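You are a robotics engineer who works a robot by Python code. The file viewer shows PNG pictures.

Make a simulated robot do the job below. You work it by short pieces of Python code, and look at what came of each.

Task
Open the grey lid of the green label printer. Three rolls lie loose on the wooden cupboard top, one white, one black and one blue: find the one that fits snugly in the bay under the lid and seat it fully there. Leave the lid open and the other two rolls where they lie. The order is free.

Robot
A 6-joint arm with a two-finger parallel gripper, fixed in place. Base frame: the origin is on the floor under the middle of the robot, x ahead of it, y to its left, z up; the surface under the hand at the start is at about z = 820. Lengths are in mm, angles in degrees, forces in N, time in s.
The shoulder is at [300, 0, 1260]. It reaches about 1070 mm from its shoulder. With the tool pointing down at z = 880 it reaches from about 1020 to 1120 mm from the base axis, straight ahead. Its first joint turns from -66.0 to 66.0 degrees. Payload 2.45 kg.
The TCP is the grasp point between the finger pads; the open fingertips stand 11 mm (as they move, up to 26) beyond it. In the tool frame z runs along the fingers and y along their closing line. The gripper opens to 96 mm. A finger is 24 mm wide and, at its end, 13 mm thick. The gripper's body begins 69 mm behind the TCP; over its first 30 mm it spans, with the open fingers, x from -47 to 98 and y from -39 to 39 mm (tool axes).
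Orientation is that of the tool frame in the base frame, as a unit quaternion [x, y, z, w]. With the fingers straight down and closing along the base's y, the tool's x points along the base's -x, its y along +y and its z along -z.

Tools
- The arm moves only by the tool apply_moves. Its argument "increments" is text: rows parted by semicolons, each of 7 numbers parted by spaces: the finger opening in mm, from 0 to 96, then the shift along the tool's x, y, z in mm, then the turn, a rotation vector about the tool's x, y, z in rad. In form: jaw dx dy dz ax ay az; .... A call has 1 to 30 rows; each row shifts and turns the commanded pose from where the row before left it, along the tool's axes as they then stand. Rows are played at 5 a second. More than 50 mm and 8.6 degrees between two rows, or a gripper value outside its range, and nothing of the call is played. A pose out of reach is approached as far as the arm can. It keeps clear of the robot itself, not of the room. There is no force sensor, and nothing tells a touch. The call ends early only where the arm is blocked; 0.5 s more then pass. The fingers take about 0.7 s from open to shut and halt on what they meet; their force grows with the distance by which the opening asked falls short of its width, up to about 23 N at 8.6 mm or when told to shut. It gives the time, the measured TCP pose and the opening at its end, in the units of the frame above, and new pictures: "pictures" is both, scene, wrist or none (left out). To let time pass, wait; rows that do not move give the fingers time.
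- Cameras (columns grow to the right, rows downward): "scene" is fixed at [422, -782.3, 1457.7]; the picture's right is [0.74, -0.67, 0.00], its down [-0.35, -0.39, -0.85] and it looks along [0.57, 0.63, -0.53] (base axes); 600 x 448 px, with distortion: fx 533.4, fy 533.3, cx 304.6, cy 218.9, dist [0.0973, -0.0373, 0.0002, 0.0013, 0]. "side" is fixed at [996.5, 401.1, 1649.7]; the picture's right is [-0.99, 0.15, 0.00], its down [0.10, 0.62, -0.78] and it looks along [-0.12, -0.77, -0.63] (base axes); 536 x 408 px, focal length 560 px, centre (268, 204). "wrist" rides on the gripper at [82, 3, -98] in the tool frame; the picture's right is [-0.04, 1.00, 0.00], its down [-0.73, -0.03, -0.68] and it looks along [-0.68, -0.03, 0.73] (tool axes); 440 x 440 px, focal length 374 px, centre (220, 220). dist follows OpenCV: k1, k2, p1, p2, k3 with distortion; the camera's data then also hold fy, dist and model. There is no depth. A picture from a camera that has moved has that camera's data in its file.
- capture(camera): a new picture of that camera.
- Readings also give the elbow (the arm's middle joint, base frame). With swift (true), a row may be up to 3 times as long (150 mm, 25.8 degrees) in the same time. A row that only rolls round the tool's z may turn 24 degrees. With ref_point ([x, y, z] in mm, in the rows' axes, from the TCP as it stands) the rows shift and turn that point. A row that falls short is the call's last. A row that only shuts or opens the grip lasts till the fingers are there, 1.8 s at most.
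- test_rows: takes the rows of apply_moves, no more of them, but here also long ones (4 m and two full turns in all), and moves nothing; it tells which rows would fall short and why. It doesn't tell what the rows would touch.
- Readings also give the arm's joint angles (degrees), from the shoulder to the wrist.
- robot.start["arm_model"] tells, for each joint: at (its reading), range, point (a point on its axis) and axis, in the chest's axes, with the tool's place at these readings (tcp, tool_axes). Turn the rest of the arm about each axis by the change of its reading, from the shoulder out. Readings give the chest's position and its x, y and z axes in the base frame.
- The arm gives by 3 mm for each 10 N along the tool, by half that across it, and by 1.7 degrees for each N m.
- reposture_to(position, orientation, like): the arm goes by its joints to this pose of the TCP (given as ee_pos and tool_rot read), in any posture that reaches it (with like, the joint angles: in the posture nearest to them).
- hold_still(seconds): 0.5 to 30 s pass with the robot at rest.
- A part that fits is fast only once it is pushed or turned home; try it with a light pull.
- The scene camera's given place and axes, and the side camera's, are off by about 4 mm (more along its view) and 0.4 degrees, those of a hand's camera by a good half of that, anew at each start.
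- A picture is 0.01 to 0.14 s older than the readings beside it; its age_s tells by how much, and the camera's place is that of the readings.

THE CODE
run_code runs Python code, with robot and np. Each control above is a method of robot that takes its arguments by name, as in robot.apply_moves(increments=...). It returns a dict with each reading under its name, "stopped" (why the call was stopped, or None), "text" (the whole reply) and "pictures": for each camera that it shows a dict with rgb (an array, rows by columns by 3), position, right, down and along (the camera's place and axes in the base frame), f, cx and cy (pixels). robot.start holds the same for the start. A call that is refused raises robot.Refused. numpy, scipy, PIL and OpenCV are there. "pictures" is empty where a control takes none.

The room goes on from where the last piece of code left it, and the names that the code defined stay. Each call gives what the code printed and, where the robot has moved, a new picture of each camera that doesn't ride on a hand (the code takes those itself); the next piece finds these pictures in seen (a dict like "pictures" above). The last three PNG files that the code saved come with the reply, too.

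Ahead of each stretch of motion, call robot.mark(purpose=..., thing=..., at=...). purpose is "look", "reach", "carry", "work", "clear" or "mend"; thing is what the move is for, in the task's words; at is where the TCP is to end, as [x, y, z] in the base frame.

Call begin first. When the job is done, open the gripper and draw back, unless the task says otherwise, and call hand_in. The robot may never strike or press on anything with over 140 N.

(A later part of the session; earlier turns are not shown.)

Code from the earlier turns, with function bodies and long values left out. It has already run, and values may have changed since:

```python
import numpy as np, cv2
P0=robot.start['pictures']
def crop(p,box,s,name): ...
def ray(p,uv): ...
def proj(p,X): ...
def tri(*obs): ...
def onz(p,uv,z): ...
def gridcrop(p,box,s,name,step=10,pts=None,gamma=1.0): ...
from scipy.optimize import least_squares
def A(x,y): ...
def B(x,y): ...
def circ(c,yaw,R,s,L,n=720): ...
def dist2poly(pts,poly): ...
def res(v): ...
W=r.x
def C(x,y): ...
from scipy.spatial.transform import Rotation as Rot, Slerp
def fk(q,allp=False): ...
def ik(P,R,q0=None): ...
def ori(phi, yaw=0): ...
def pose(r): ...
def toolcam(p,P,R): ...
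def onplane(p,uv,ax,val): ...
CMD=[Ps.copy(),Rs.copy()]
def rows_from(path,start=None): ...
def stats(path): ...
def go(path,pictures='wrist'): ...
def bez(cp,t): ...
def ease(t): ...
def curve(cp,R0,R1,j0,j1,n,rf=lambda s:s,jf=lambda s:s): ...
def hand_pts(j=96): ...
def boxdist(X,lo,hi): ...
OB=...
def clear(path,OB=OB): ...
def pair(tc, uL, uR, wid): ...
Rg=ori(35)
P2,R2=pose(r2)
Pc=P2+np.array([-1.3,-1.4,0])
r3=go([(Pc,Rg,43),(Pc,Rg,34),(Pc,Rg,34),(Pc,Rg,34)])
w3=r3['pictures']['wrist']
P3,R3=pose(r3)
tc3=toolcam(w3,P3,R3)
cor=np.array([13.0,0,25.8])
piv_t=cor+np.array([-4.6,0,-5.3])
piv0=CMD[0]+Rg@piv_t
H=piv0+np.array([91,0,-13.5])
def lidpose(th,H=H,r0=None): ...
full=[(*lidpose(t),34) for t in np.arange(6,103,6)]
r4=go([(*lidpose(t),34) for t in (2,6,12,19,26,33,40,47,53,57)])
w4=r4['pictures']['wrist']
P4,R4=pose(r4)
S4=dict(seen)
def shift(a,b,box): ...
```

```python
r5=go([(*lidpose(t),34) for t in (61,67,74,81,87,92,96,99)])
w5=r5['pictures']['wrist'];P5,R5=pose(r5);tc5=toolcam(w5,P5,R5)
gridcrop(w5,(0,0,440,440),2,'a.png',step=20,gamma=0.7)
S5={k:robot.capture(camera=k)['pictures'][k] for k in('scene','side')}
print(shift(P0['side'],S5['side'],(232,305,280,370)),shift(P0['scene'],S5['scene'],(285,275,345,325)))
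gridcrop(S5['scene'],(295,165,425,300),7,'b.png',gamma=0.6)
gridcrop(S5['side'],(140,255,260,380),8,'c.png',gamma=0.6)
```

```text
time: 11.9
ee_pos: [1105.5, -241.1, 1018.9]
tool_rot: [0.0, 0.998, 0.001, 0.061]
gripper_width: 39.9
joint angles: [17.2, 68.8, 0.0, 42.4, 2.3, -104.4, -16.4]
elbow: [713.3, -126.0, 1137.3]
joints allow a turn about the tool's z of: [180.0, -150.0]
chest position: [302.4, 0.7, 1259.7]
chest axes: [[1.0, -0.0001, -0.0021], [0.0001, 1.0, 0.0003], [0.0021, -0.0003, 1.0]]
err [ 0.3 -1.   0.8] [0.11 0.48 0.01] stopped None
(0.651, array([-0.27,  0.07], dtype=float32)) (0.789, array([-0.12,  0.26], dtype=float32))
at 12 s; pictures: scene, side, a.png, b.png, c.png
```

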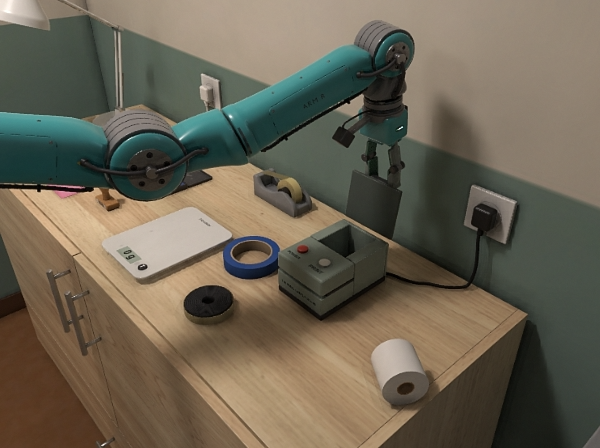

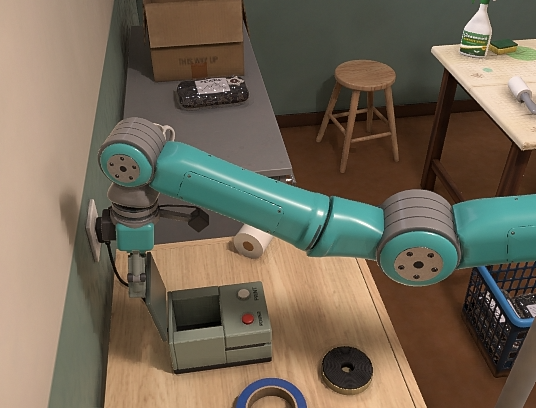

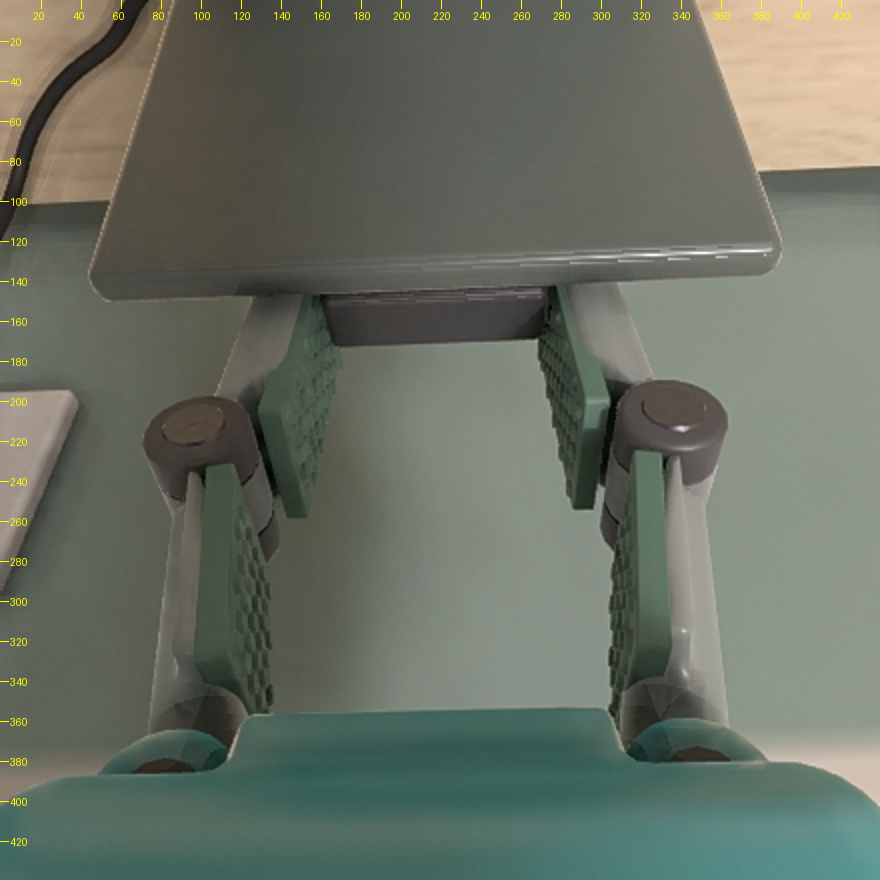

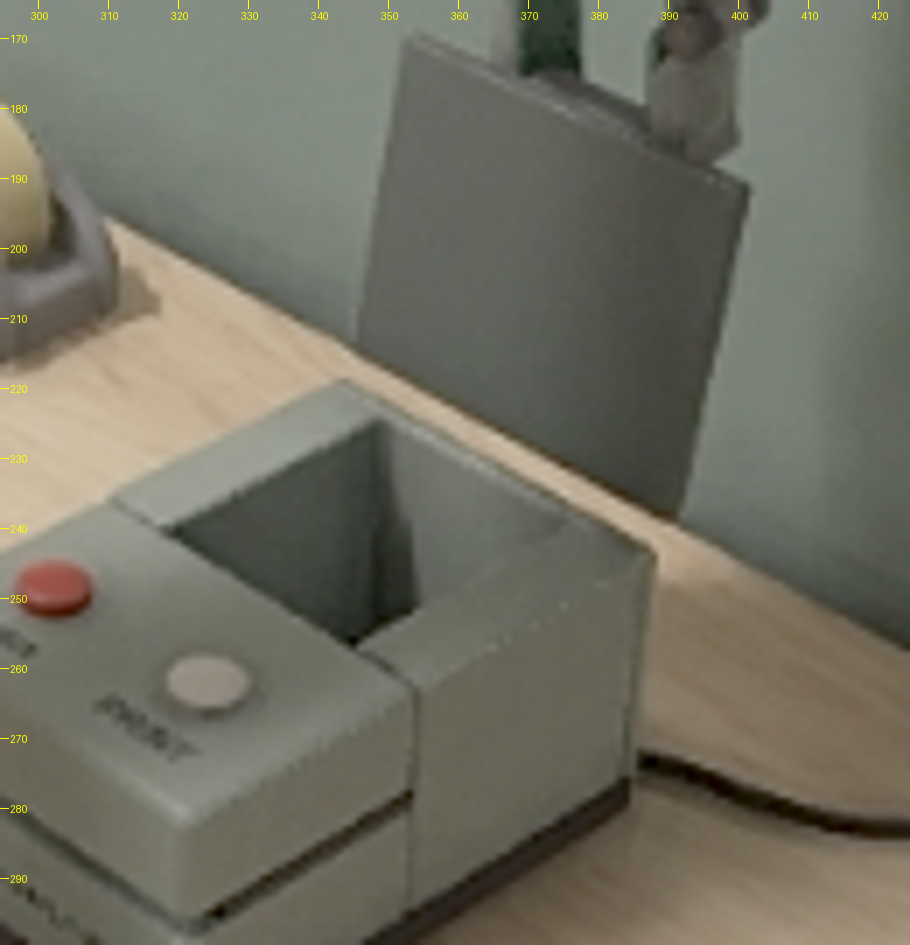

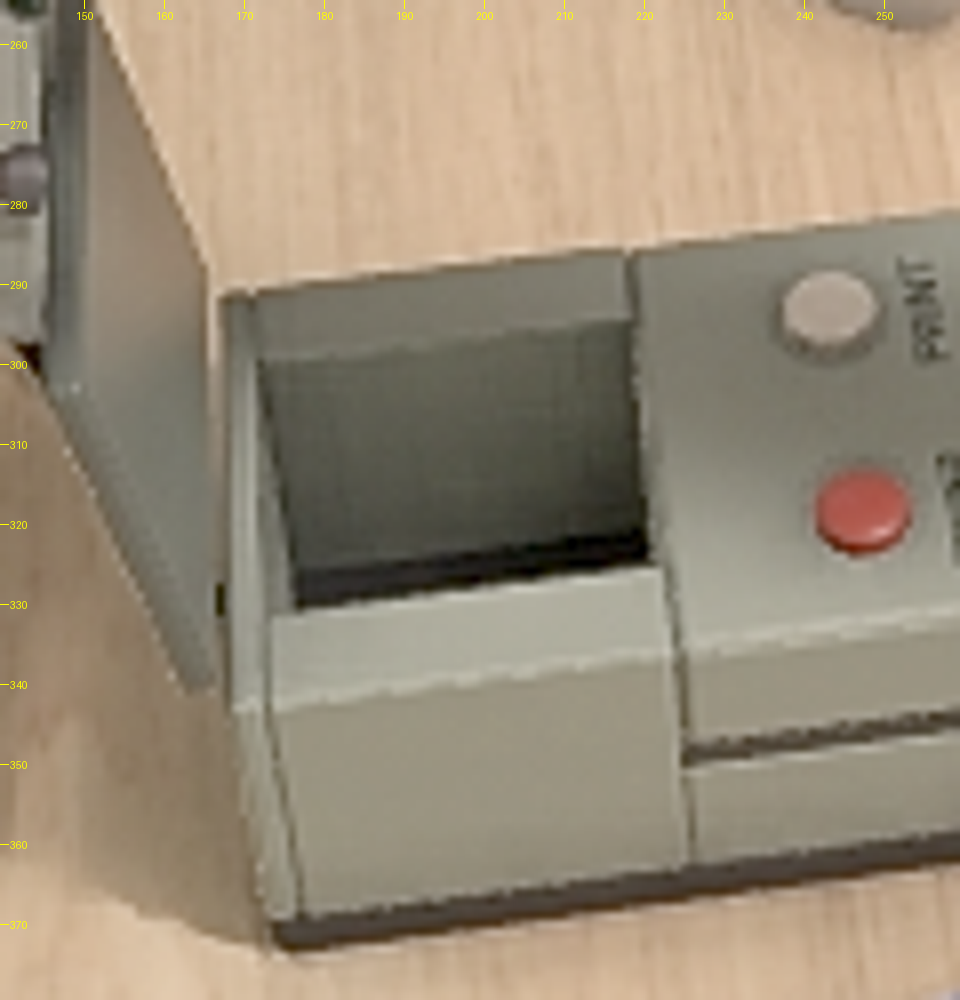

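```python
def A(x,y):return (295+x/7-.5,165+y/7-.5)
def B(x,y):return (140+x/8-.5,255+y/8-.5)
s5,d5=S5['scene'],S5['side']
for n,a,b in [('bay FL',A(160,531),B(662,563)),('bay FR',A(352,649),B(634,318)),('bay BL',A(381,420),B(270,615)),('bay BR',A(572,518),B(258,362)),('out BL',A(345,378),B(230,708)),('out BR',A(657,551),B(218,297))]:
    X,e=tri((s5,a),(d5,b));print(n,X.round(1),np.round(e,1),onz(d5,b,913).round(1),onz(s5,a,913).round(1))
yR=onz(d5,B(450,340),913)[1];print(yR)
print('floor edge',onplane(d5,B(297,570),1,yR),onplane(d5,B(645,533),1,yR))
print('base strip top', onplane(d5,B(500,893),1,-180.5),'bottom',onplane(d5,B(500,922),1,-180.5), 'rim',onplane(d5,B(500,676),1,-180.5))
gridcrop(d5,(160,280,235,345),14,'a.png',gamma=0.5)
# bay width as seen by the wrist camera earlier
gridcrop(w4,(90,0,340,60),4,'b.png',gamma=0.7)
```

```text
bay FL [ 978.5 -201.1  913.1] [1.3 1.3] [ 979.6 -202.2  913. ] [ 977.1 -200.9  913. ]
bay FR [ 978.7 -270.1  912.4] [1.1 1.1] [ 979.6 -270.5  913. ] [ 976.8 -270.6  913. ]
bay BL [1059.8 -201.2  912.4] [0.5 0.5] [1060.1 -201.1  913. ] [1058.5 -201.8  913. ]
bay BR [1060.6 -269.   913.9] [0.5 0.5] [1061.1 -270.3  913. ] [1061.  -268.2  913. ]
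out BL [1068.3 -179.2  912.2] [0.4 0.4] [1068.6 -178.9  913. ] [1066.7 -180.1  913. ]
out BR [1068.9 -291.4  911.4] [0.9 0.9] [1069.4 -290.6  913. ] [1065.8 -292.8  913. ]
-270.2636254156149
floor edge [1059.83156327 -270.26362542  842.90625945] [ 981.04454445 -270.26362542  841.14172219]
base strip top [1019.92391089 -180.5         838.25333414] bottom [1020.67293082 -180.5         828.05972231] rim [1014.61616769 -180.5         910.48782529]
at 12 s; pictures: a.png, b.png
```

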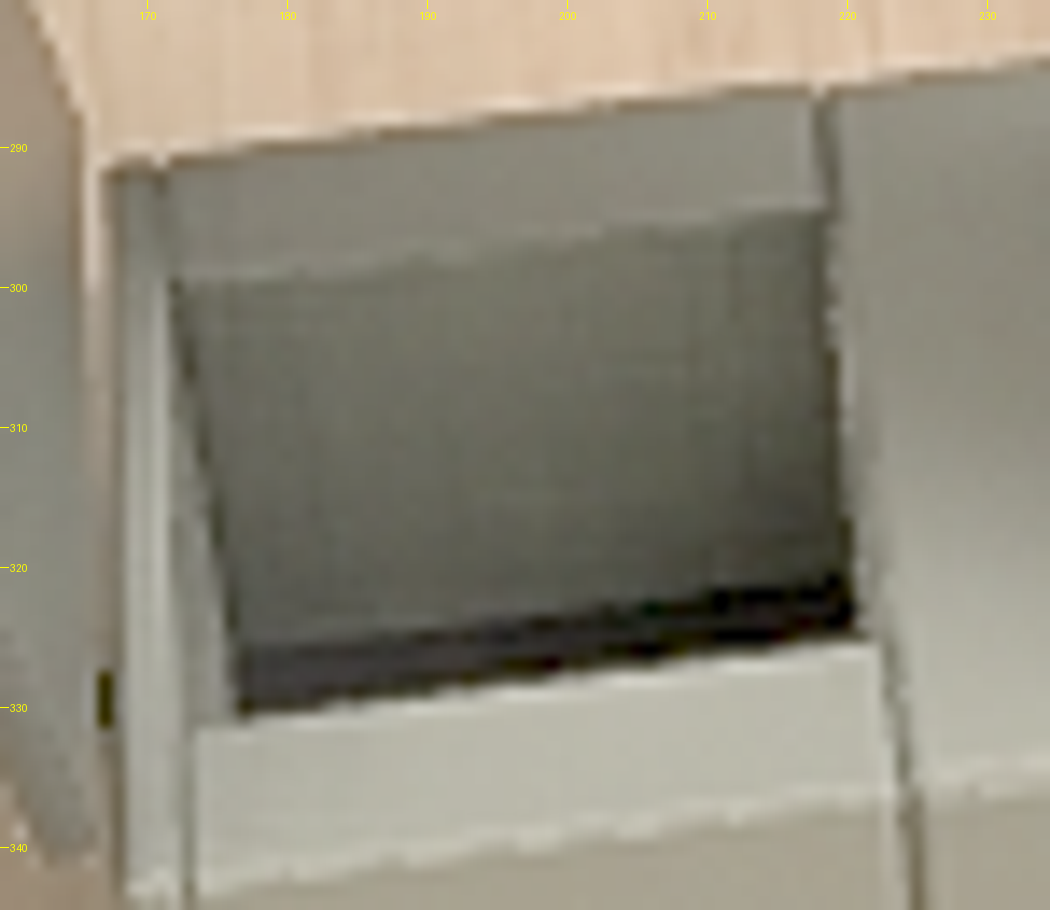

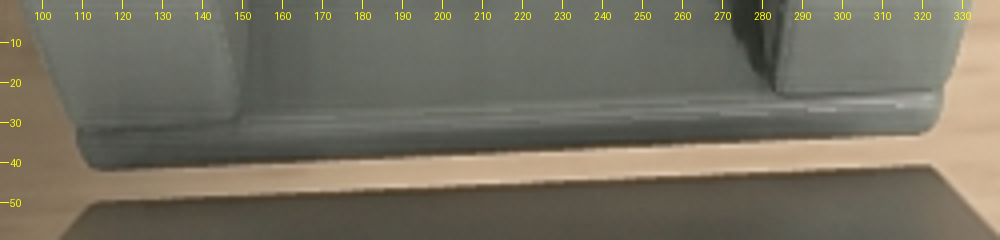

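```python
Cw=np.array([891.5,-472.5,853.6]);yawr=np.degrees(W[3])-90
Rr=ori(80,yawr);Ppre=Cw-95*Rr[:,2]
Pa=CMD[0].copy();phi0=35+0.48*99
def sweep(cp,n,phi,yaw,jaw):
    base=curve(cp,np.eye(3),np.eye(3),0,1,n)
    return [(P,ori(phi(s),yaw(s)),jaw(s)) for P,_,s in base]
ss=lambda s:np.clip(s,0,1)**2*(3-2*np.clip(s,0,1))
lift=[(Pa,CMD[1],54),(Pa+np.array([-1,0,10]),ori(phi0-1),55)]
path=lift+sweep([lift[-1][0],Pa+np.array([-8,-5,70]),(900,-440,1050),Ppre],13,
    lambda s:np.interp(s,[0,.1,.3,.6,.8,1],[phi0-1,79,75,73.5,76,80]),lambda s:yawr*ss((s-.05)/.9),lambda s:55+29*ss((s-.1)/.7))
OB2=dict(OB);OB2['printer']=((902,-299,820),(1072,-184,912));OB2['lid']=((1074,-299,905),(1093,-184,1003));OB2['roll']=((850,-515,820),(933,-430,888));OB2['plug']=((1140,-450,900),(1185,-350,1030))
print(stats(path),clear(path[2:],OB2));print(robot.test_rows(increments=rows_from(path))['text'])
q=r5['joint angles']
for P,R,j in path:
    q,e=ik(P,R,q);print(P.round(0),round(j),q.round(0))
```

```text
[(0.0, 0.0), (10.0, 1.0), (16.7, 1.2), (22.5, 1.6), (27.1, 2.2), (30.6, 3.4), (33.1, 4.4), (34.6, 5.2), (35.1, 5.5), (34.6, 5.2), (33.1, 4.4), (30.6, 3.2), (27.1, 2.2), (22.6, 1.3), (17.1, 0.9)] {'printer': np.float64(99.7), 'disp': np.float64(234.1), 'blue': np.float64(211.5), 'black': np.float64(236.8), 'table': np.float64(82.5), 'wall': np.float64(47.6), 'lid': np.float64(12.6), 'roll': np.float64(32.5), 'plug': np.float64(63.8)}
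would fall short: row 11 (row 11: joint 5 at its end (1 is at the shoulder); short by 11.0 mm and 2.0 degrees; another posture of the arm reaches the last pose)
[1105. -240. 1018.] 54 [  17.   68.    0.   43.    2. -104.  -16.]
[1104. -240. 1028.] 55 [  17.   68.    0.   45.    3. -105.  -16.]
[1098. -246. 1042.] 55 [  18.   67.    0.   49.    3. -107.  -17.]
[1083. -260. 1052.] 55 [  19.   65.    0.   55.    4. -109.  -17.]
[1064. -279. 1056.] 56 [  21.   63.    0.   61.    4. -111.  -17.]
[1042. -300. 1056.] 59 [  23.   60.    0.   67.    5. -113.  -16.]
[1018. -323. 1054.] 64 [  25.   57.    0.   71.    5. -114.  -14.]
[ 994. -347. 1048.] 70 [  28.   55.    0.   75.    4. -115.  -11.]
[ 970. -371. 1039.] 75 [  30.   53.    0.   78.    3. -115.   -8.]
[ 947. -394. 1028.] 80 [  32.   51.    0.   80.    2. -115.   -6.]
[ 925. -416. 1014.] 83 [  34.   50.    0.   81.    1. -116.   -4.]
[ 907. -434.  998.] 84 [  36.   49.    0.   81.    1. -116.   -3.]
[ 892. -448.  981.] 84 [  37.   48.    0.   80.    1. -115.   -3.]
[ 883. -458.  963.] 84 [  38.   47.    0.   79.    1. -115.   -3.]
[ 878. -463.  947.] 84 [  39.   46.    0.   77.    1. -114.   -4.]
at 12 s; pictures: scene, side
```

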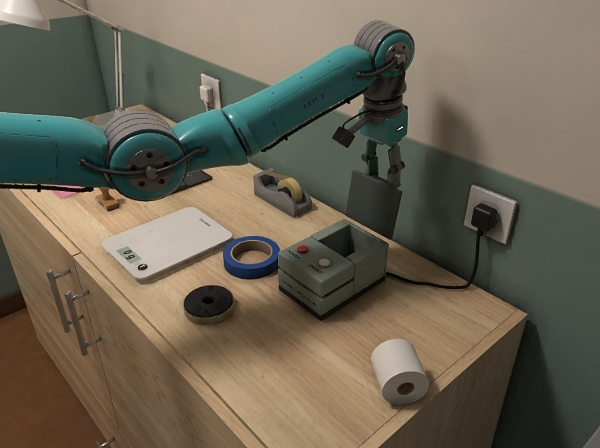

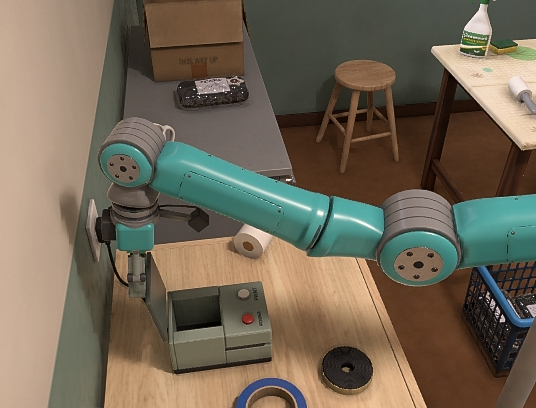

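```python
Rr=ori(76,yawr);Ppre=Cw-95*Rr[:,2]
lift=[(Pa,CMD[1],54),(Pa+np.array([-1,0,12]),ori(phi0-1),55)]
path=lift+sweep([lift[-1][0],Pa+np.array([-8,-5,72]),(900,-440,1040),Ppre],13,
    lambda s:np.interp(s,[0,.1,.3,.6,.8,1],[phi0-1,78.5,74,71.5,73,76]),lambda s:yawr*ss((s-.05)/.9),lambda s:55+29*ss((s-.1)/.7))
t=robot.test_rows(increments=rows_from(path))['text'];print(t,clear(path[2:],OB2))
q=r5['joint angles'];j5=[]
for P,R,j in path:
    q,e=ik(P,R,q);j5.append(round(q[5]))
print(j5)
if t.startswith('every row'):
    robot.mark(purpose='clear',thing='grey lid of the label printer',at=[float(v) for v in lift[-1][0].round(0)])
    r6=go(path[:1],pictures='wrist')
    w6=r6['pictures']['wrist'];gridcrop(w6,(0,0,440,440),2,'a.png',step=20,gamma=0.7)
```

```text
every row is in reach {'printer': np.float64(95.5), 'disp': np.float64(235.1), 'blue': np.float64(212.9), 'black': np.float64(226.6), 'table': np.float64(80.6), 'wall': np.float64(48.0), 'lid': np.float64(14.4), 'roll': np.float64(31.2), 'plug': np.float64(63.7)}
[-104, -105, -107, -109, -111, -112, -113, -114, -114, -114, -114, -114, -113, -113, -112]
time: 12.6
ee_pos: [1106.4, -241.3, 1019.3]
tool_rot: [0.001, 0.998, 0.002, 0.066]
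gripper_width: 53.8
joint angles: [17.3, 68.5, 0.0, 43.0, 2.5, -104.1, -16.4]
elbow: [708.4, -127.3, 1134.3]
joints allow a turn about the tool's z of: [180.0, -150.0]
chest position: [302.5, 0.7, 1259.7]
chest axes: [[1.0, 0.0, -0.0021], [0.0, 1.0, 0.0003], [0.0021, -0.0003, 1.0]]
err [ 1.2 -1.2  1.2] [ 0.24 -0.09 -0.1 ] stopped None
at 13 s; pictures: scene, side, a.png
```

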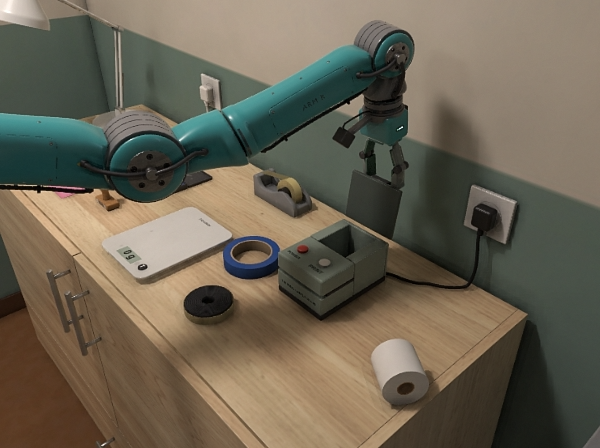

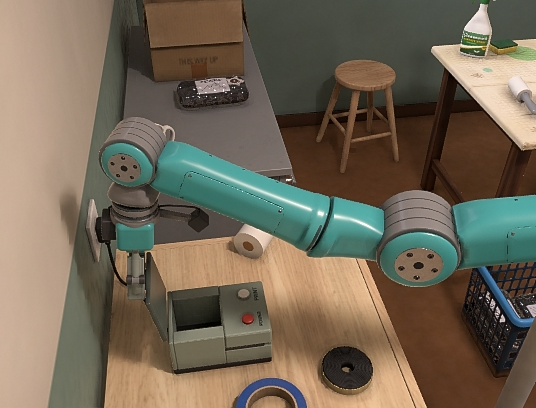

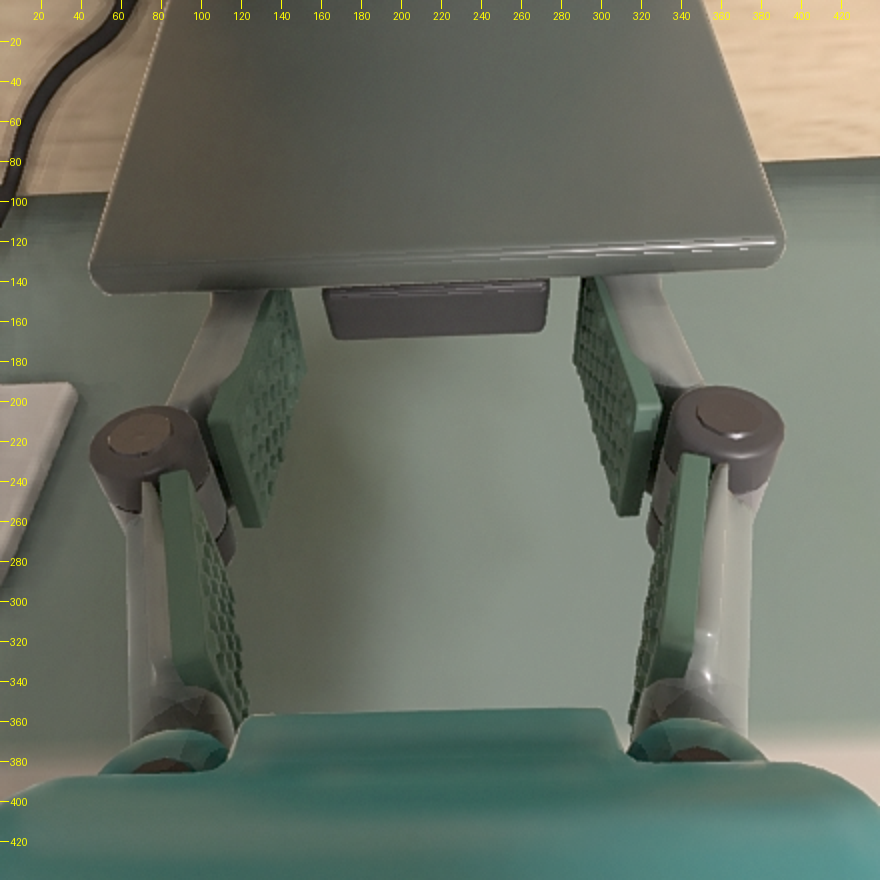

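```python
robot.mark(purpose='reach',thing='white roll',at=[float(v) for v in (Cw-45*Rr[:,2]).round(0)])
r7=go(path[1:])
w7=r7['pictures']['wrist'];P7,R7=pose(r7);tc7=toolcam(w7,P7,R7);print(tc7['position'])
pts=np.vstack([circ(Cw,W[3],W[4],s,W[5],40) for s in(-1,1)])
gridcrop(w7,(0,0,440,440),2,'a.png',step=20,pts=proj(w7,pts))
```

```text
time: 15.9
ee_pos: [874.5, -460.1, 946.6]
tool_rot: [0.295, 0.947, -0.034, 0.119]
gripper_width: 83.6
joint angles: [39.2, 43.5, 0.0, 82.5, 1.5, -111.7, -3.8]
elbow: [562.8, -212.3, 961.5]
joints allow a turn about the tool's z of: [170.0, -160.0]
chest position: [302.2, 0.3, 1259.8]
chest axes: [[1.0, 0.0, -0.0019], [0.0, 1.0, 0.0006], [0.0019, -0.0006, 1.0]]
err [ 1.9 -0.6  0.8] [ 0.15 -0.37 -0.08] stopped None
[ 82.11788869   4.23480275 -96.9195481 ]
at 16 s; pictures: scene, side, a.png
```

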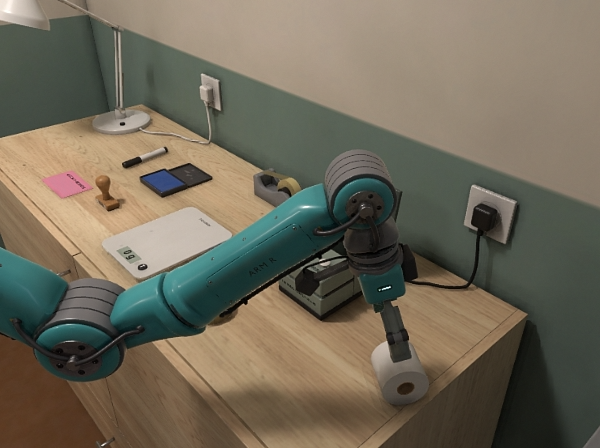

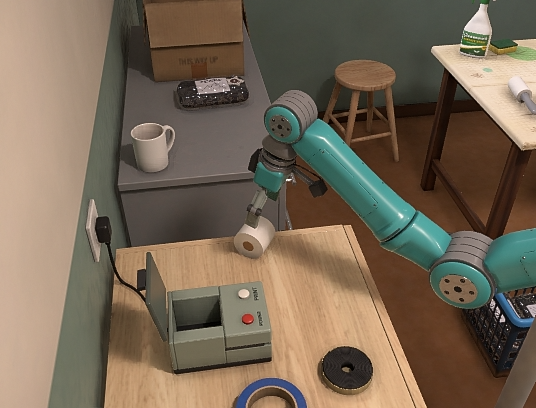

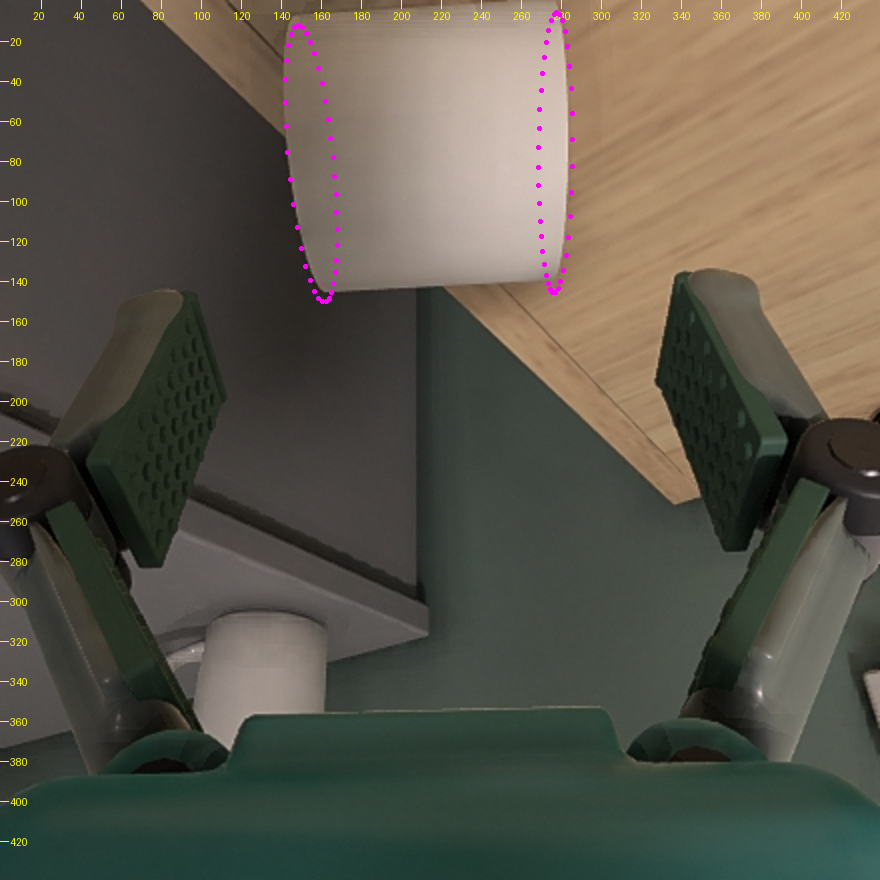

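```python
gridcrop(w7,(125,0,300,160),6,'a.png',gamma=0.8)
g=w7['rgb'].astype(float);
b=g[...,2]/(g.sum(2)+1);lum=g.mean(2)
def edge1d(prof,x0):
    d=np.abs(np.diff(prof,axis=0)).sum(1) if prof.ndim>1 else np.abs(np.diff(prof));i=d.argmax();lo,hi=max(0,i-1),min(len(d),i+2);return x0+.5+(np.arange(lo,hi)*d[lo:hi]).sum()/d[lo:hi].sum()
Lp=[(edge1d(g[v,133:166],133),v) for v in (10,20,30,40,50,80,90,100,110,120,130,138)]
Rp=[(edge1d(g[v,272:292],272),v) for v in (10,20,30,40,50,60,70,80,90,100,110,120,130)]
Bp=[(u,edge1d(g[132:152,u],132)) for u in (170,180,190,200,215,240,250,260)]
print(np.round(Lp,1).tolist(),np.round(Rp,1).tolist(),np.round(Bp,1).tolist())
```

```text
[[144.6, 10.0], [142.4, 20.0], [141.3, 30.0], [141.5, 40.0], [141.5, 50.0], [143.7, 80.0], [144.9, 90.0], [146.5, 100.0], [148.5, 110.0], [150.6, 120.0], [153.4, 130.0], [156.4, 138.0]] [[279.7, 10.0], [281.4, 20.0], [282.3, 30.0], [282.6, 40.0], [283.3, 50.0], [283.5, 60.0], [283.5, 70.0], [283.5, 80.0], [283.4, 90.0], [282.7, 100.0], [282.3, 110.0], [281.4, 120.0], [279.6, 130.0]] [[170.0, 145.3], [180.0, 144.5], [190.0, 144.2], [200.0, 143.5], [215.0, 142.8], [240.0, 141.5], [250.0, 140.9], [260.0, 140.2]]
at 16 s; pictures: a.png
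```

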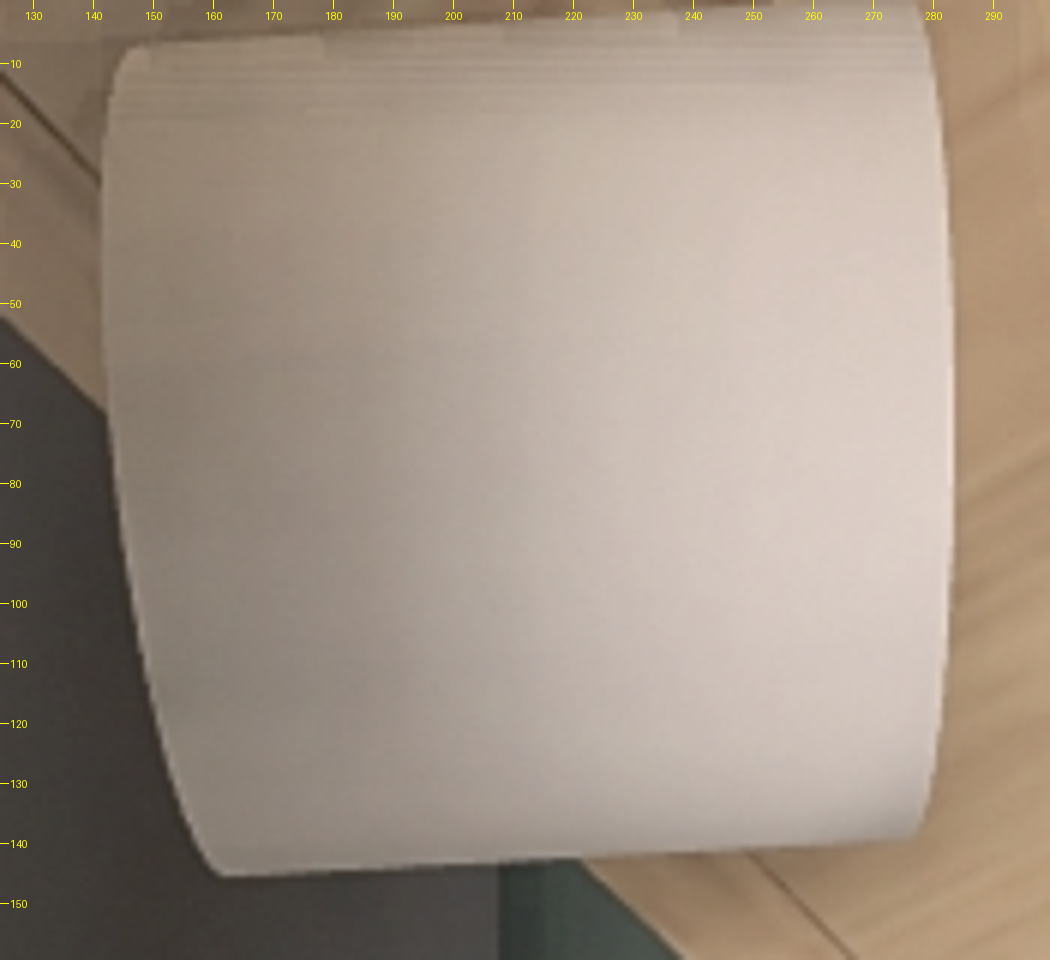

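```python
from scipy.spatial import ConvexHull
def outline(p,c,yaw,R,L):
    uv=proj(p,np.vstack([circ(c,yaw,R,s,L,240) for s in(-1,1)]));h=uv[ConvexHull(uv).vertices];return np.vstack([h,h[:1]])
obs=np.array(Lp+Rp+Bp+[(155,6.6),(175,5.6),(200,3.6),(230,1.8)])
for Lfix in (61,62,63):
    s=least_squares(lambda v:dist2poly(obs,outline(w7,v[:3],v[3],v[4],Lfix)),[*Cw,W[3],W[4]],x_scale=[1,1,1,.02,1],diff_step=None)
    print(Lfix,s.x[:3].round(1),np.degrees(s.x[3]).round(2),s.x[4].round(2),np.abs(s.fun).mean().round(2),'tool',(R7.T@(s.x[:3]-P7)).round(1))
    if Lfix==62:W7=s.x
print('pads',pair(tc7,(97.5,146.5),(337,137),83.6),pair(tc7,(112.5,198),(327,190.5),83.6))
print('tool y heading',np.degrees(np.arctan2(R7[1,1],R7[0,1])))
print('corner of top',onz(w7,(337,251),820))
```

```text
61 [ 889.3 -471.3  852.3] 56.43 33.32 0.11 tool [ 5.2 -1.3 96. ]
62 [ 890.9 -472.5  849.5] 56.43 33.87 0.11 tool [ 3.9 -1.4 99.1]
63 [ 892.5 -473.7  846.8] 56.43 34.41 0.11 tool [  2.7  -1.5 102.3]
pads (array([13.9, -0. , 17.3]), array([-0. , -0.5,  0. ,  0.5])) (array([-9.1, -0. , 16.8]), array([-0. , -0.4,  0. ,  0.4]))
tool y heading 55.43691810317114
corner of top [1173.14325423 -514.46696978  820.        ]
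at 16 s; pictures: none, as the robot has not moved
```

```python
CMD[0]=P7.copy()
yawg=yawr+1.0;Rq=ori(76,yawg)
Croll=P7+R7@np.array([2.8,-1.3,97.0])
Pq=Croll-Rq@np.array([5,0,42.7]);print(Croll,Pq)
path=curve([CMD[0],Pq],CMD[1],Rq,84,74,4)+[(Pq,Rq,74),(Pq,Rq,50),(Pq,Rq,50)]
r8=go(path)
w8=r8['pictures']['wrist'];P8,R8=pose(r8);tc8=toolcam(w8,P8,R8);print(tc8['position'])
gridcrop(w8,(0,0,440,440),2,'a.png',step=20)
S8={k:robot.capture(camera=k)['pictures'][k] for k in('scene','side')}
gridcrop(S8['scene'],(355,325,445,420),10,'b.png',gamma=0.8)
gridcrop(S8['side'],(220,195,290,270),12,'c.png',gamma=0.8)
```

```text
[ 891.46317393 -472.69531472  851.87862555] [ 886.89354802 -469.67315871  894.51986254]
time: 17.9
ee_pos: [886.4, -470.4, 893.7]
tool_rot: [0.288, 0.95, -0.034, 0.12]
gripper_width: 62.1
joint angles: [39.3, 42.2, 0.0, 76.6, 1.8, -104.6, -5.0]
elbow: [555.0, -206.5, 957.1]
joints allow a turn about the tool's z of: [170.0, -160.0]
chest position: [302.2, 0.3, 1259.8]
chest axes: [[1.0, 0.0, -0.0019], [0.0, 1.0, 0.0006], [0.0019, -0.0006, 1.0]]
err [-0.5 -0.7 -0.8] [ 0.04 -0.41 -0.22] stopped None
[ 82.83142537   4.40399201 -99.0457966 ]
at 18 s; pictures: scene, side, a.png, b.png, c.png
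```

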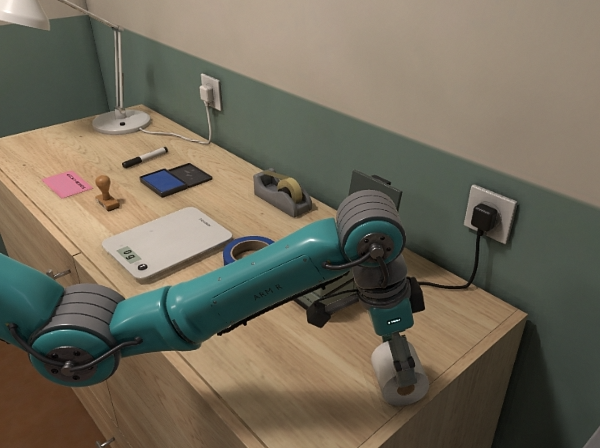

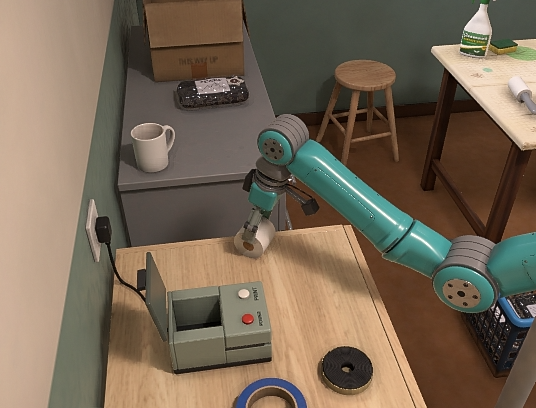

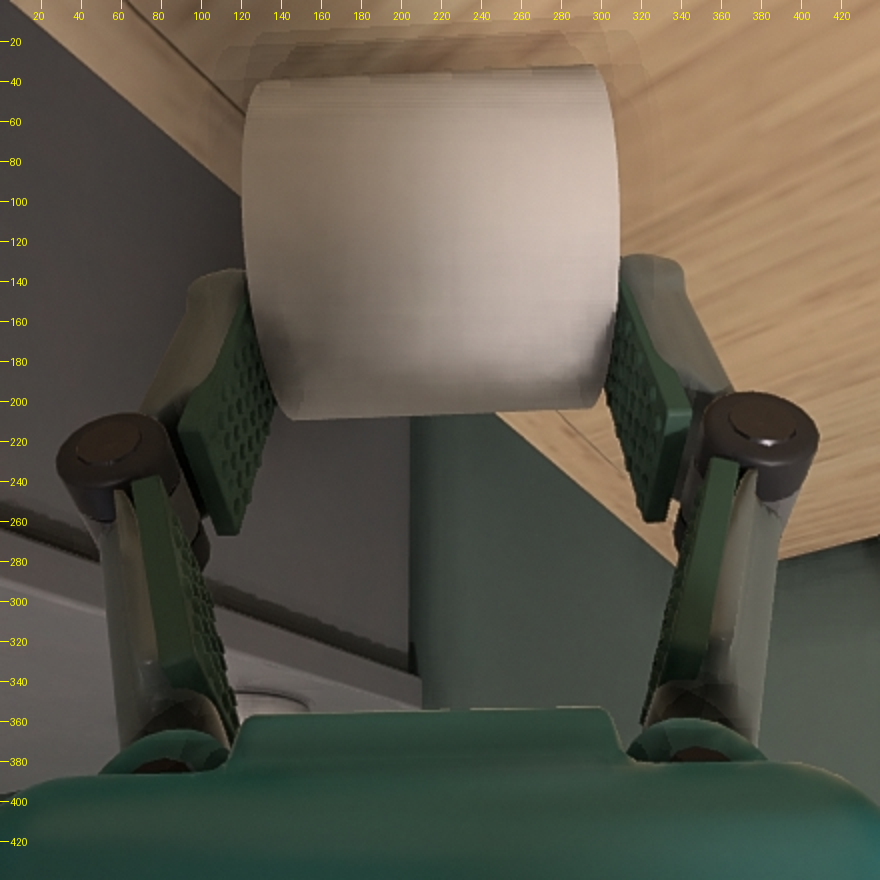

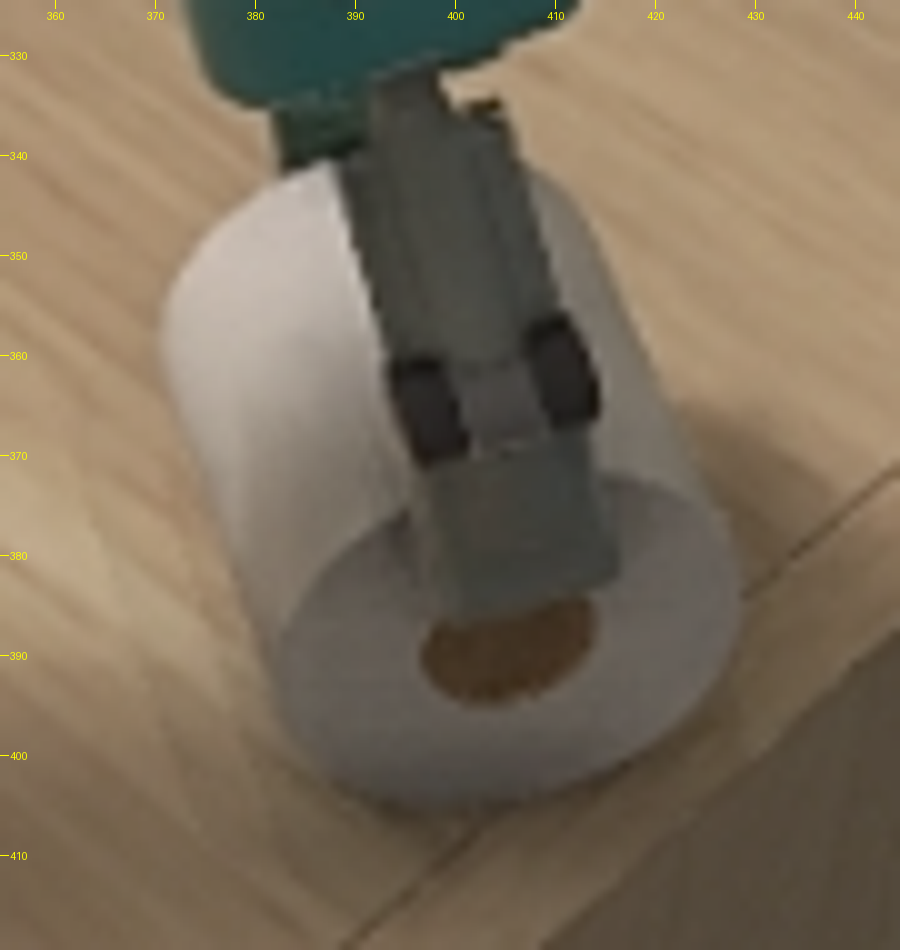

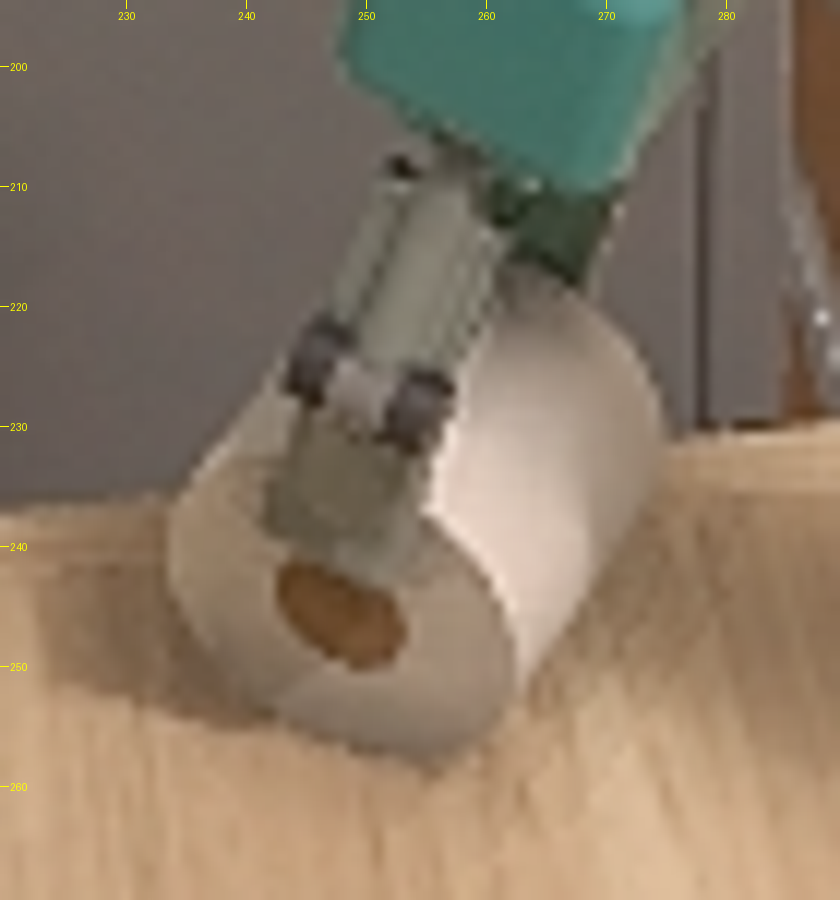

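```python
def fitroll(tc,obs,L=62.0):
    def f(v):
        t=np.linspace(0,2*np.pi,240);pts=np.vstack([np.stack([v[0]+v[3]*np.cos(t),np.full_like(t,v[1]+s*L/2),v[2]+v[3]*np.sin(t)],1) for s in(-1,1)])
        uv=proj(tc,pts);h=uv[ConvexHull(uv).vertices];return dist2poly(obs,np.vstack([h,h[:1]]))
    s=least_squares(f,[6,0,43,33.6]);return s.x.round(1),np.abs(s.fun).mean().round(2)
g=w8['rgb'].astype(float)
obs=np.array([(edge1d(g[v,112:132],112),v) for v in (50,60,70,80,100,110,120,128)]+[(edge1d(g[v,296:316],296),v) for v in (50,60,70,80,100,110,120)]+[(u,edge1d(g[198:215,u],198)) for u in (155,170,190,260,280)]+[(u,edge1d(g[28:45,u],28)) for u in (140,160,190,220,260,280)])
print(obs.round(1).tolist())
for L in (61,62,62.5):print(L,fitroll(tc8,obs,L))
print('pad base',pair(tc8,(98,213.5),(335,206),62.1), 'earlier 51.4: [16.8,0,-22] with tip [12.7,-.2,24.6]')
```

```text
[[124.4, 50.0], [122.3, 60.0], [120.9, 70.0], [120.5, 80.0], [120.3, 100.0], [120.5, 110.0], [121.3, 120.0], [121.9, 128.0], [304.2, 50.0], [306.2, 60.0], [307.3, 70.0], [308.3, 80.0], [309.2, 100.0], [309.5, 110.0], [309.4, 120.0], [155.0, 209.5], [170.0, 208.7], [190.0, 207.8], [260.0, 205.4], [280.0, 204.7], [140.0, 39.7], [160.0, 38.5], [190.0, 36.4], [220.0, 36.2], [260.0, 34.2], [280.0, 32.5]]
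61 (array([ 7.3,  0.5, 40.5, 33.3]), np.float64(0.23))
62 (array([ 6. ,  0.4, 42.8, 33.8]), np.float64(0.23))
62.5 (array([ 5.4,  0.4, 43.9, 34.1]), np.float64(0.23))
pad base (array([ 18.7,   0.7, -25.2]), array([-0., -0.,  0.,  0.])) earlier 51.4: [16.8,0,-22] with tip [12.7,-.2,24.6]
at 18 s; pictures: none, as the robot has not moved
```

```python
CMD[0]=P8.copy()
ct=np.array([3.5,0,43.5]);C0=CMD[0]+CMD[1]@ct;print(C0)
Bay=np.array([1021.0,-241.3,906.5]);yawb=0.3
Ch=Bay+np.array([0,0,33.8+11])
base=sweep([C0,C0+np.array([0,0,130]),(1010,-275,1015),Ch],15,lambda s:np.interp(s,[0,.15,.4,.8,1],[76,75,70.5,70.5,72.5]),lambda s:yawg+(yawb-yawg)*ss((s-.08)/.8),lambda s:50)
path=[(C-R@ct,R,j) for C,R,j in base]
t=robot.test_rows(increments=rows_from(path))['text'];print(t,stats(path),clear([(P,R,62) for P,R,j in path],OB2))
q=r8['joint angles'];cl=[]
for (P,R,j),(C,_,_) in zip(path,base):
    q,e=ik(P,R,q);yw=np.arctan2(R[1,1],R[0,1]);pts=np.vstack([circ(C,yw,33.8,s_,62,40) for s_ in(-1,-.5,0,.5,1)])
    cl.append(boxdist(pts,(902,-299,820),(1072,-184,907)));print(C.round(0),round(q[5]),round(cl[-1],1),round(boxdist(pts,(927,-280,820),(950,-200,912)),1),round(boxdist(pts,*OB2['lid']),1))
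if t.startswith('every row') and min(cl)>9:
    robot.mark(purpose='carry',thing='white roll into the printer bay',at=[float(v) for v in (Bay+np.array([0,0,-17])-ori(80)@ct).round(0)])
    r9=go(path)
    w9=r9['pictures']['wrist'];P9,R9=pose(r9);tc9=toolcam(w9,P9,R9);print(tc9['position'])
    bp=[(x,y,906.5) for x in(980,1000,1020,1040,1061.5) for y in(-241.3-34.6,-241.3+34.6,-241.3-56.5,-241.3+56.5)]
    gridcrop(w9,(0,0,440,440),2,'a.png',step=20,pts=proj(w9,bp),gamma=0.8)
```

```text
[ 892.34502211 -474.3317845   850.64540927]
every row is in reach [(13.5, 0.3), (17.5, 0.3), (20.7, 0.9), (23.3, 2.4), (25.1, 3.6), (26.4, 4.6), (27.2, 5.1), (27.5, 5.2), (27.3, 4.9), (26.5, 4.0), (25.2, 2.7), (23.5, 1.4), (21.0, 0.6), (17.5, 0.5), (13.5, 0.4)] {'printer': np.float64(54.4), 'disp': np.float64(214.9), 'blue': np.float64(132.4), 'black': np.float64(192.1), 'table': np.float64(42.0), 'wall': np.float64(144.5), 'lid': np.float64(43.6), 'roll': np.float64(0.0), 'plug': np.float64(126.4)}
[ 893. -474.  864.] -106 131.7 155.8 217.4
[ 895. -470.  881.] -107 128.2 152.2 212.5
[ 899. -463.  900.] -109 120.8 144.5 203.4
[ 906. -452.  920.] -111 109.5 132.3 189.0
[ 915. -435.  937.] -112 96.2 117.1 169.3
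[ 926. -416.  952.] -112 81.8 99.8 145.7
[ 939. -394.  965.] -114 66.5 82.2 120.2
[ 953. -371.  974.] -115 52.0 65.0 95.2
[ 966. -347.  979.] -115 42.2 50.4 73.5
[ 979. -323.  982.] -115 41.4 44.5 59.0
[ 992. -300.  982.] -115 41.0 47.9 48.0
[1003. -280.  978.] -115 37.4 50.8 37.6
[1012. -262.  971.] -114 30.6 51.7 28.5
[1018. -249.  962.] -113 21.0 50.3 22.3
[1021. -241.  951.] -113 10.5 47.2 19.1
time: 21.3
ee_pos: [1010.8, -241.7, 994.3]
tool_rot: [-0.005, 0.988, 0.001, 0.156]
gripper_width: 62.1
joint angles: [20.7, 47.2, 0.0, 82.3, 6.9, -112.5, -17.5]
elbow: [634.0, -123.8, 988.5]
joints allow a turn about the tool's z of: [190.0, -150.0]
chest position: [302.4, 0.7, 1259.7]
chest axes: [[1.0, -0.0001, -0.0021], [0.0001, 1.0, 0.0003], [0.0021, -0.0003, 1.0]]
err [-0.5 -0.3  0.5] [ 0.03 -0.45  0.28] stopped None
[ 81.64345761   4.72038668 -96.02475607]
at 21 s; pictures: scene, side, a.png
```

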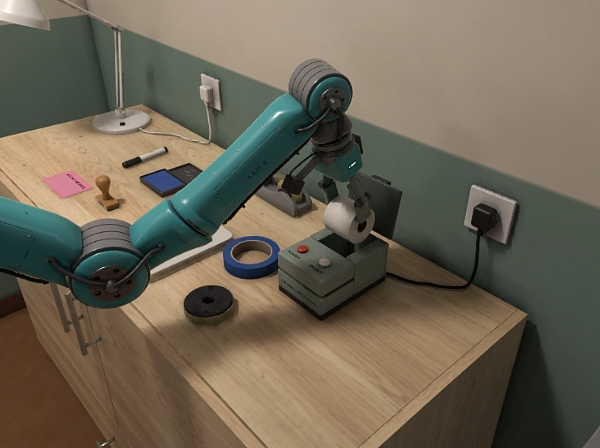

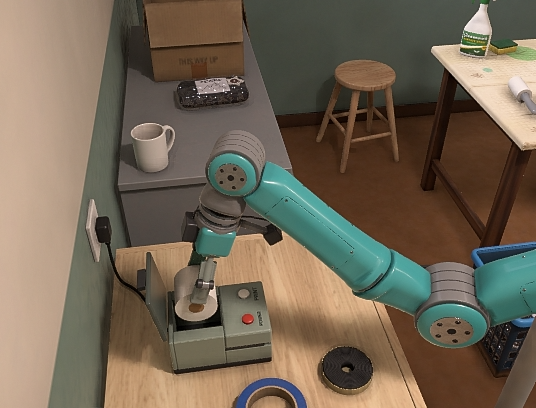

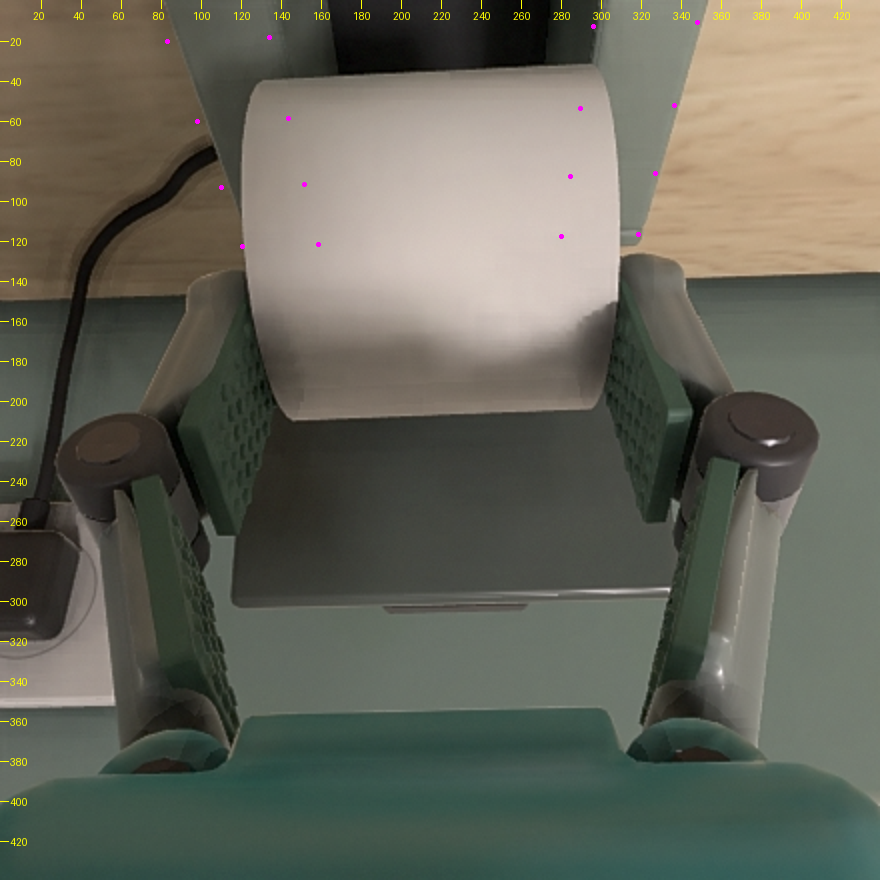

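```python
gridcrop(w9,(70,0,370,135),4,'a.png',step=10,gamma=0.6)
g=w9['rgb'].astype(float)
obs=np.array([(edge1d(g[v,112:132],112),v) for v in (50,60,70,80,90)]+[(edge1d(g[v,296:316],296),v) for v in (50,60,70,80,100,110)]+[(u,edge1d(g[198:215,u],198)) for u in (155,170,190,260,280)]+[(u,edge1d(g[28:45,u],28)) for u in (140,160,190,220,260,280)])
c9,e=fitroll(tc9,obs,62);print(c9,e,'roll centre',P9+R9@c9[:3])
for z in (904,906.5,909):
  Lo=np.array([onz(w9,(edge1d(g[v,75:125],75),v),z) for v in (2,20,40,60)]);Ro=np.array([onz(w9,(edge1d(g[v,315:362],315),v),z) for v in (2,20,40,60,80,100)])
  print(z,Lo[:,:2].round(1).tolist(),Ro[:,:2].round(1).tolist(),'mid',(Lo[:,1].mean()+Ro[:4,1].mean())/2,'w',Ro[:4,1].mean()-Lo[:,1].mean(),'rear inner',onz(w9,(315,113.3),z).round(1),'rear outer',onz(w9,(314,122),z).round(1))
S9=dict(seen)
gridcrop(S9['side'],(150,255,245,350),10,'b.png',gamma=0.7)
gridcrop(S9['scene'],(305,185,405,275),10,'c.png',gamma=0.7)
```

```text
[ 4.2  0.3 45.6 34. ] 0.23 roll centre [1020.85038171 -241.27902082  949.62447422]
904 [[993.6, -296.6], [1001.5, -296.1], [1011.1, -296.1], [1022.1, -287.1]] [[997.9, -182.7], [1005.8, -182.7], [1015.5, -182.8], [1026.3, -183.0], [1038.3, -182.8], [1051.7, -182.9]] mid -238.39382123991592 w 111.15561160087174 rear inner [1061.4 -186.7  904. ] rear outer [1068.4 -186.   904. ]
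906.5 [[992.2, -295.7], [1000.0, -295.2], [1009.4, -295.2], [1020.3, -286.3]] [[996.4, -183.6], [1004.2, -183.6], [1013.8, -183.7], [1024.3, -183.9], [1036.1, -183.7], [1049.3, -183.8]] mid -238.38912760988535 w 109.37996285325394 rear inner [1058.9 -187.5  906.5] rear outer [1065.8 -186.8  906.5]
909 [[990.7, -294.8], [998.4, -294.2], [1007.7, -294.3], [1018.4, -285.5]] [[994.9, -184.5], [1002.6, -184.5], [1012.0, -184.6], [1022.4, -184.7], [1034.0, -184.6], [1047.0, -184.6]] mid -238.38443397985472 w 107.6043141056362 rear inner [1056.4 -188.4  909. ] rear outer [1063.1 -187.6  909. ]
at 21 s; pictures: a.png, b.png, c.png
```

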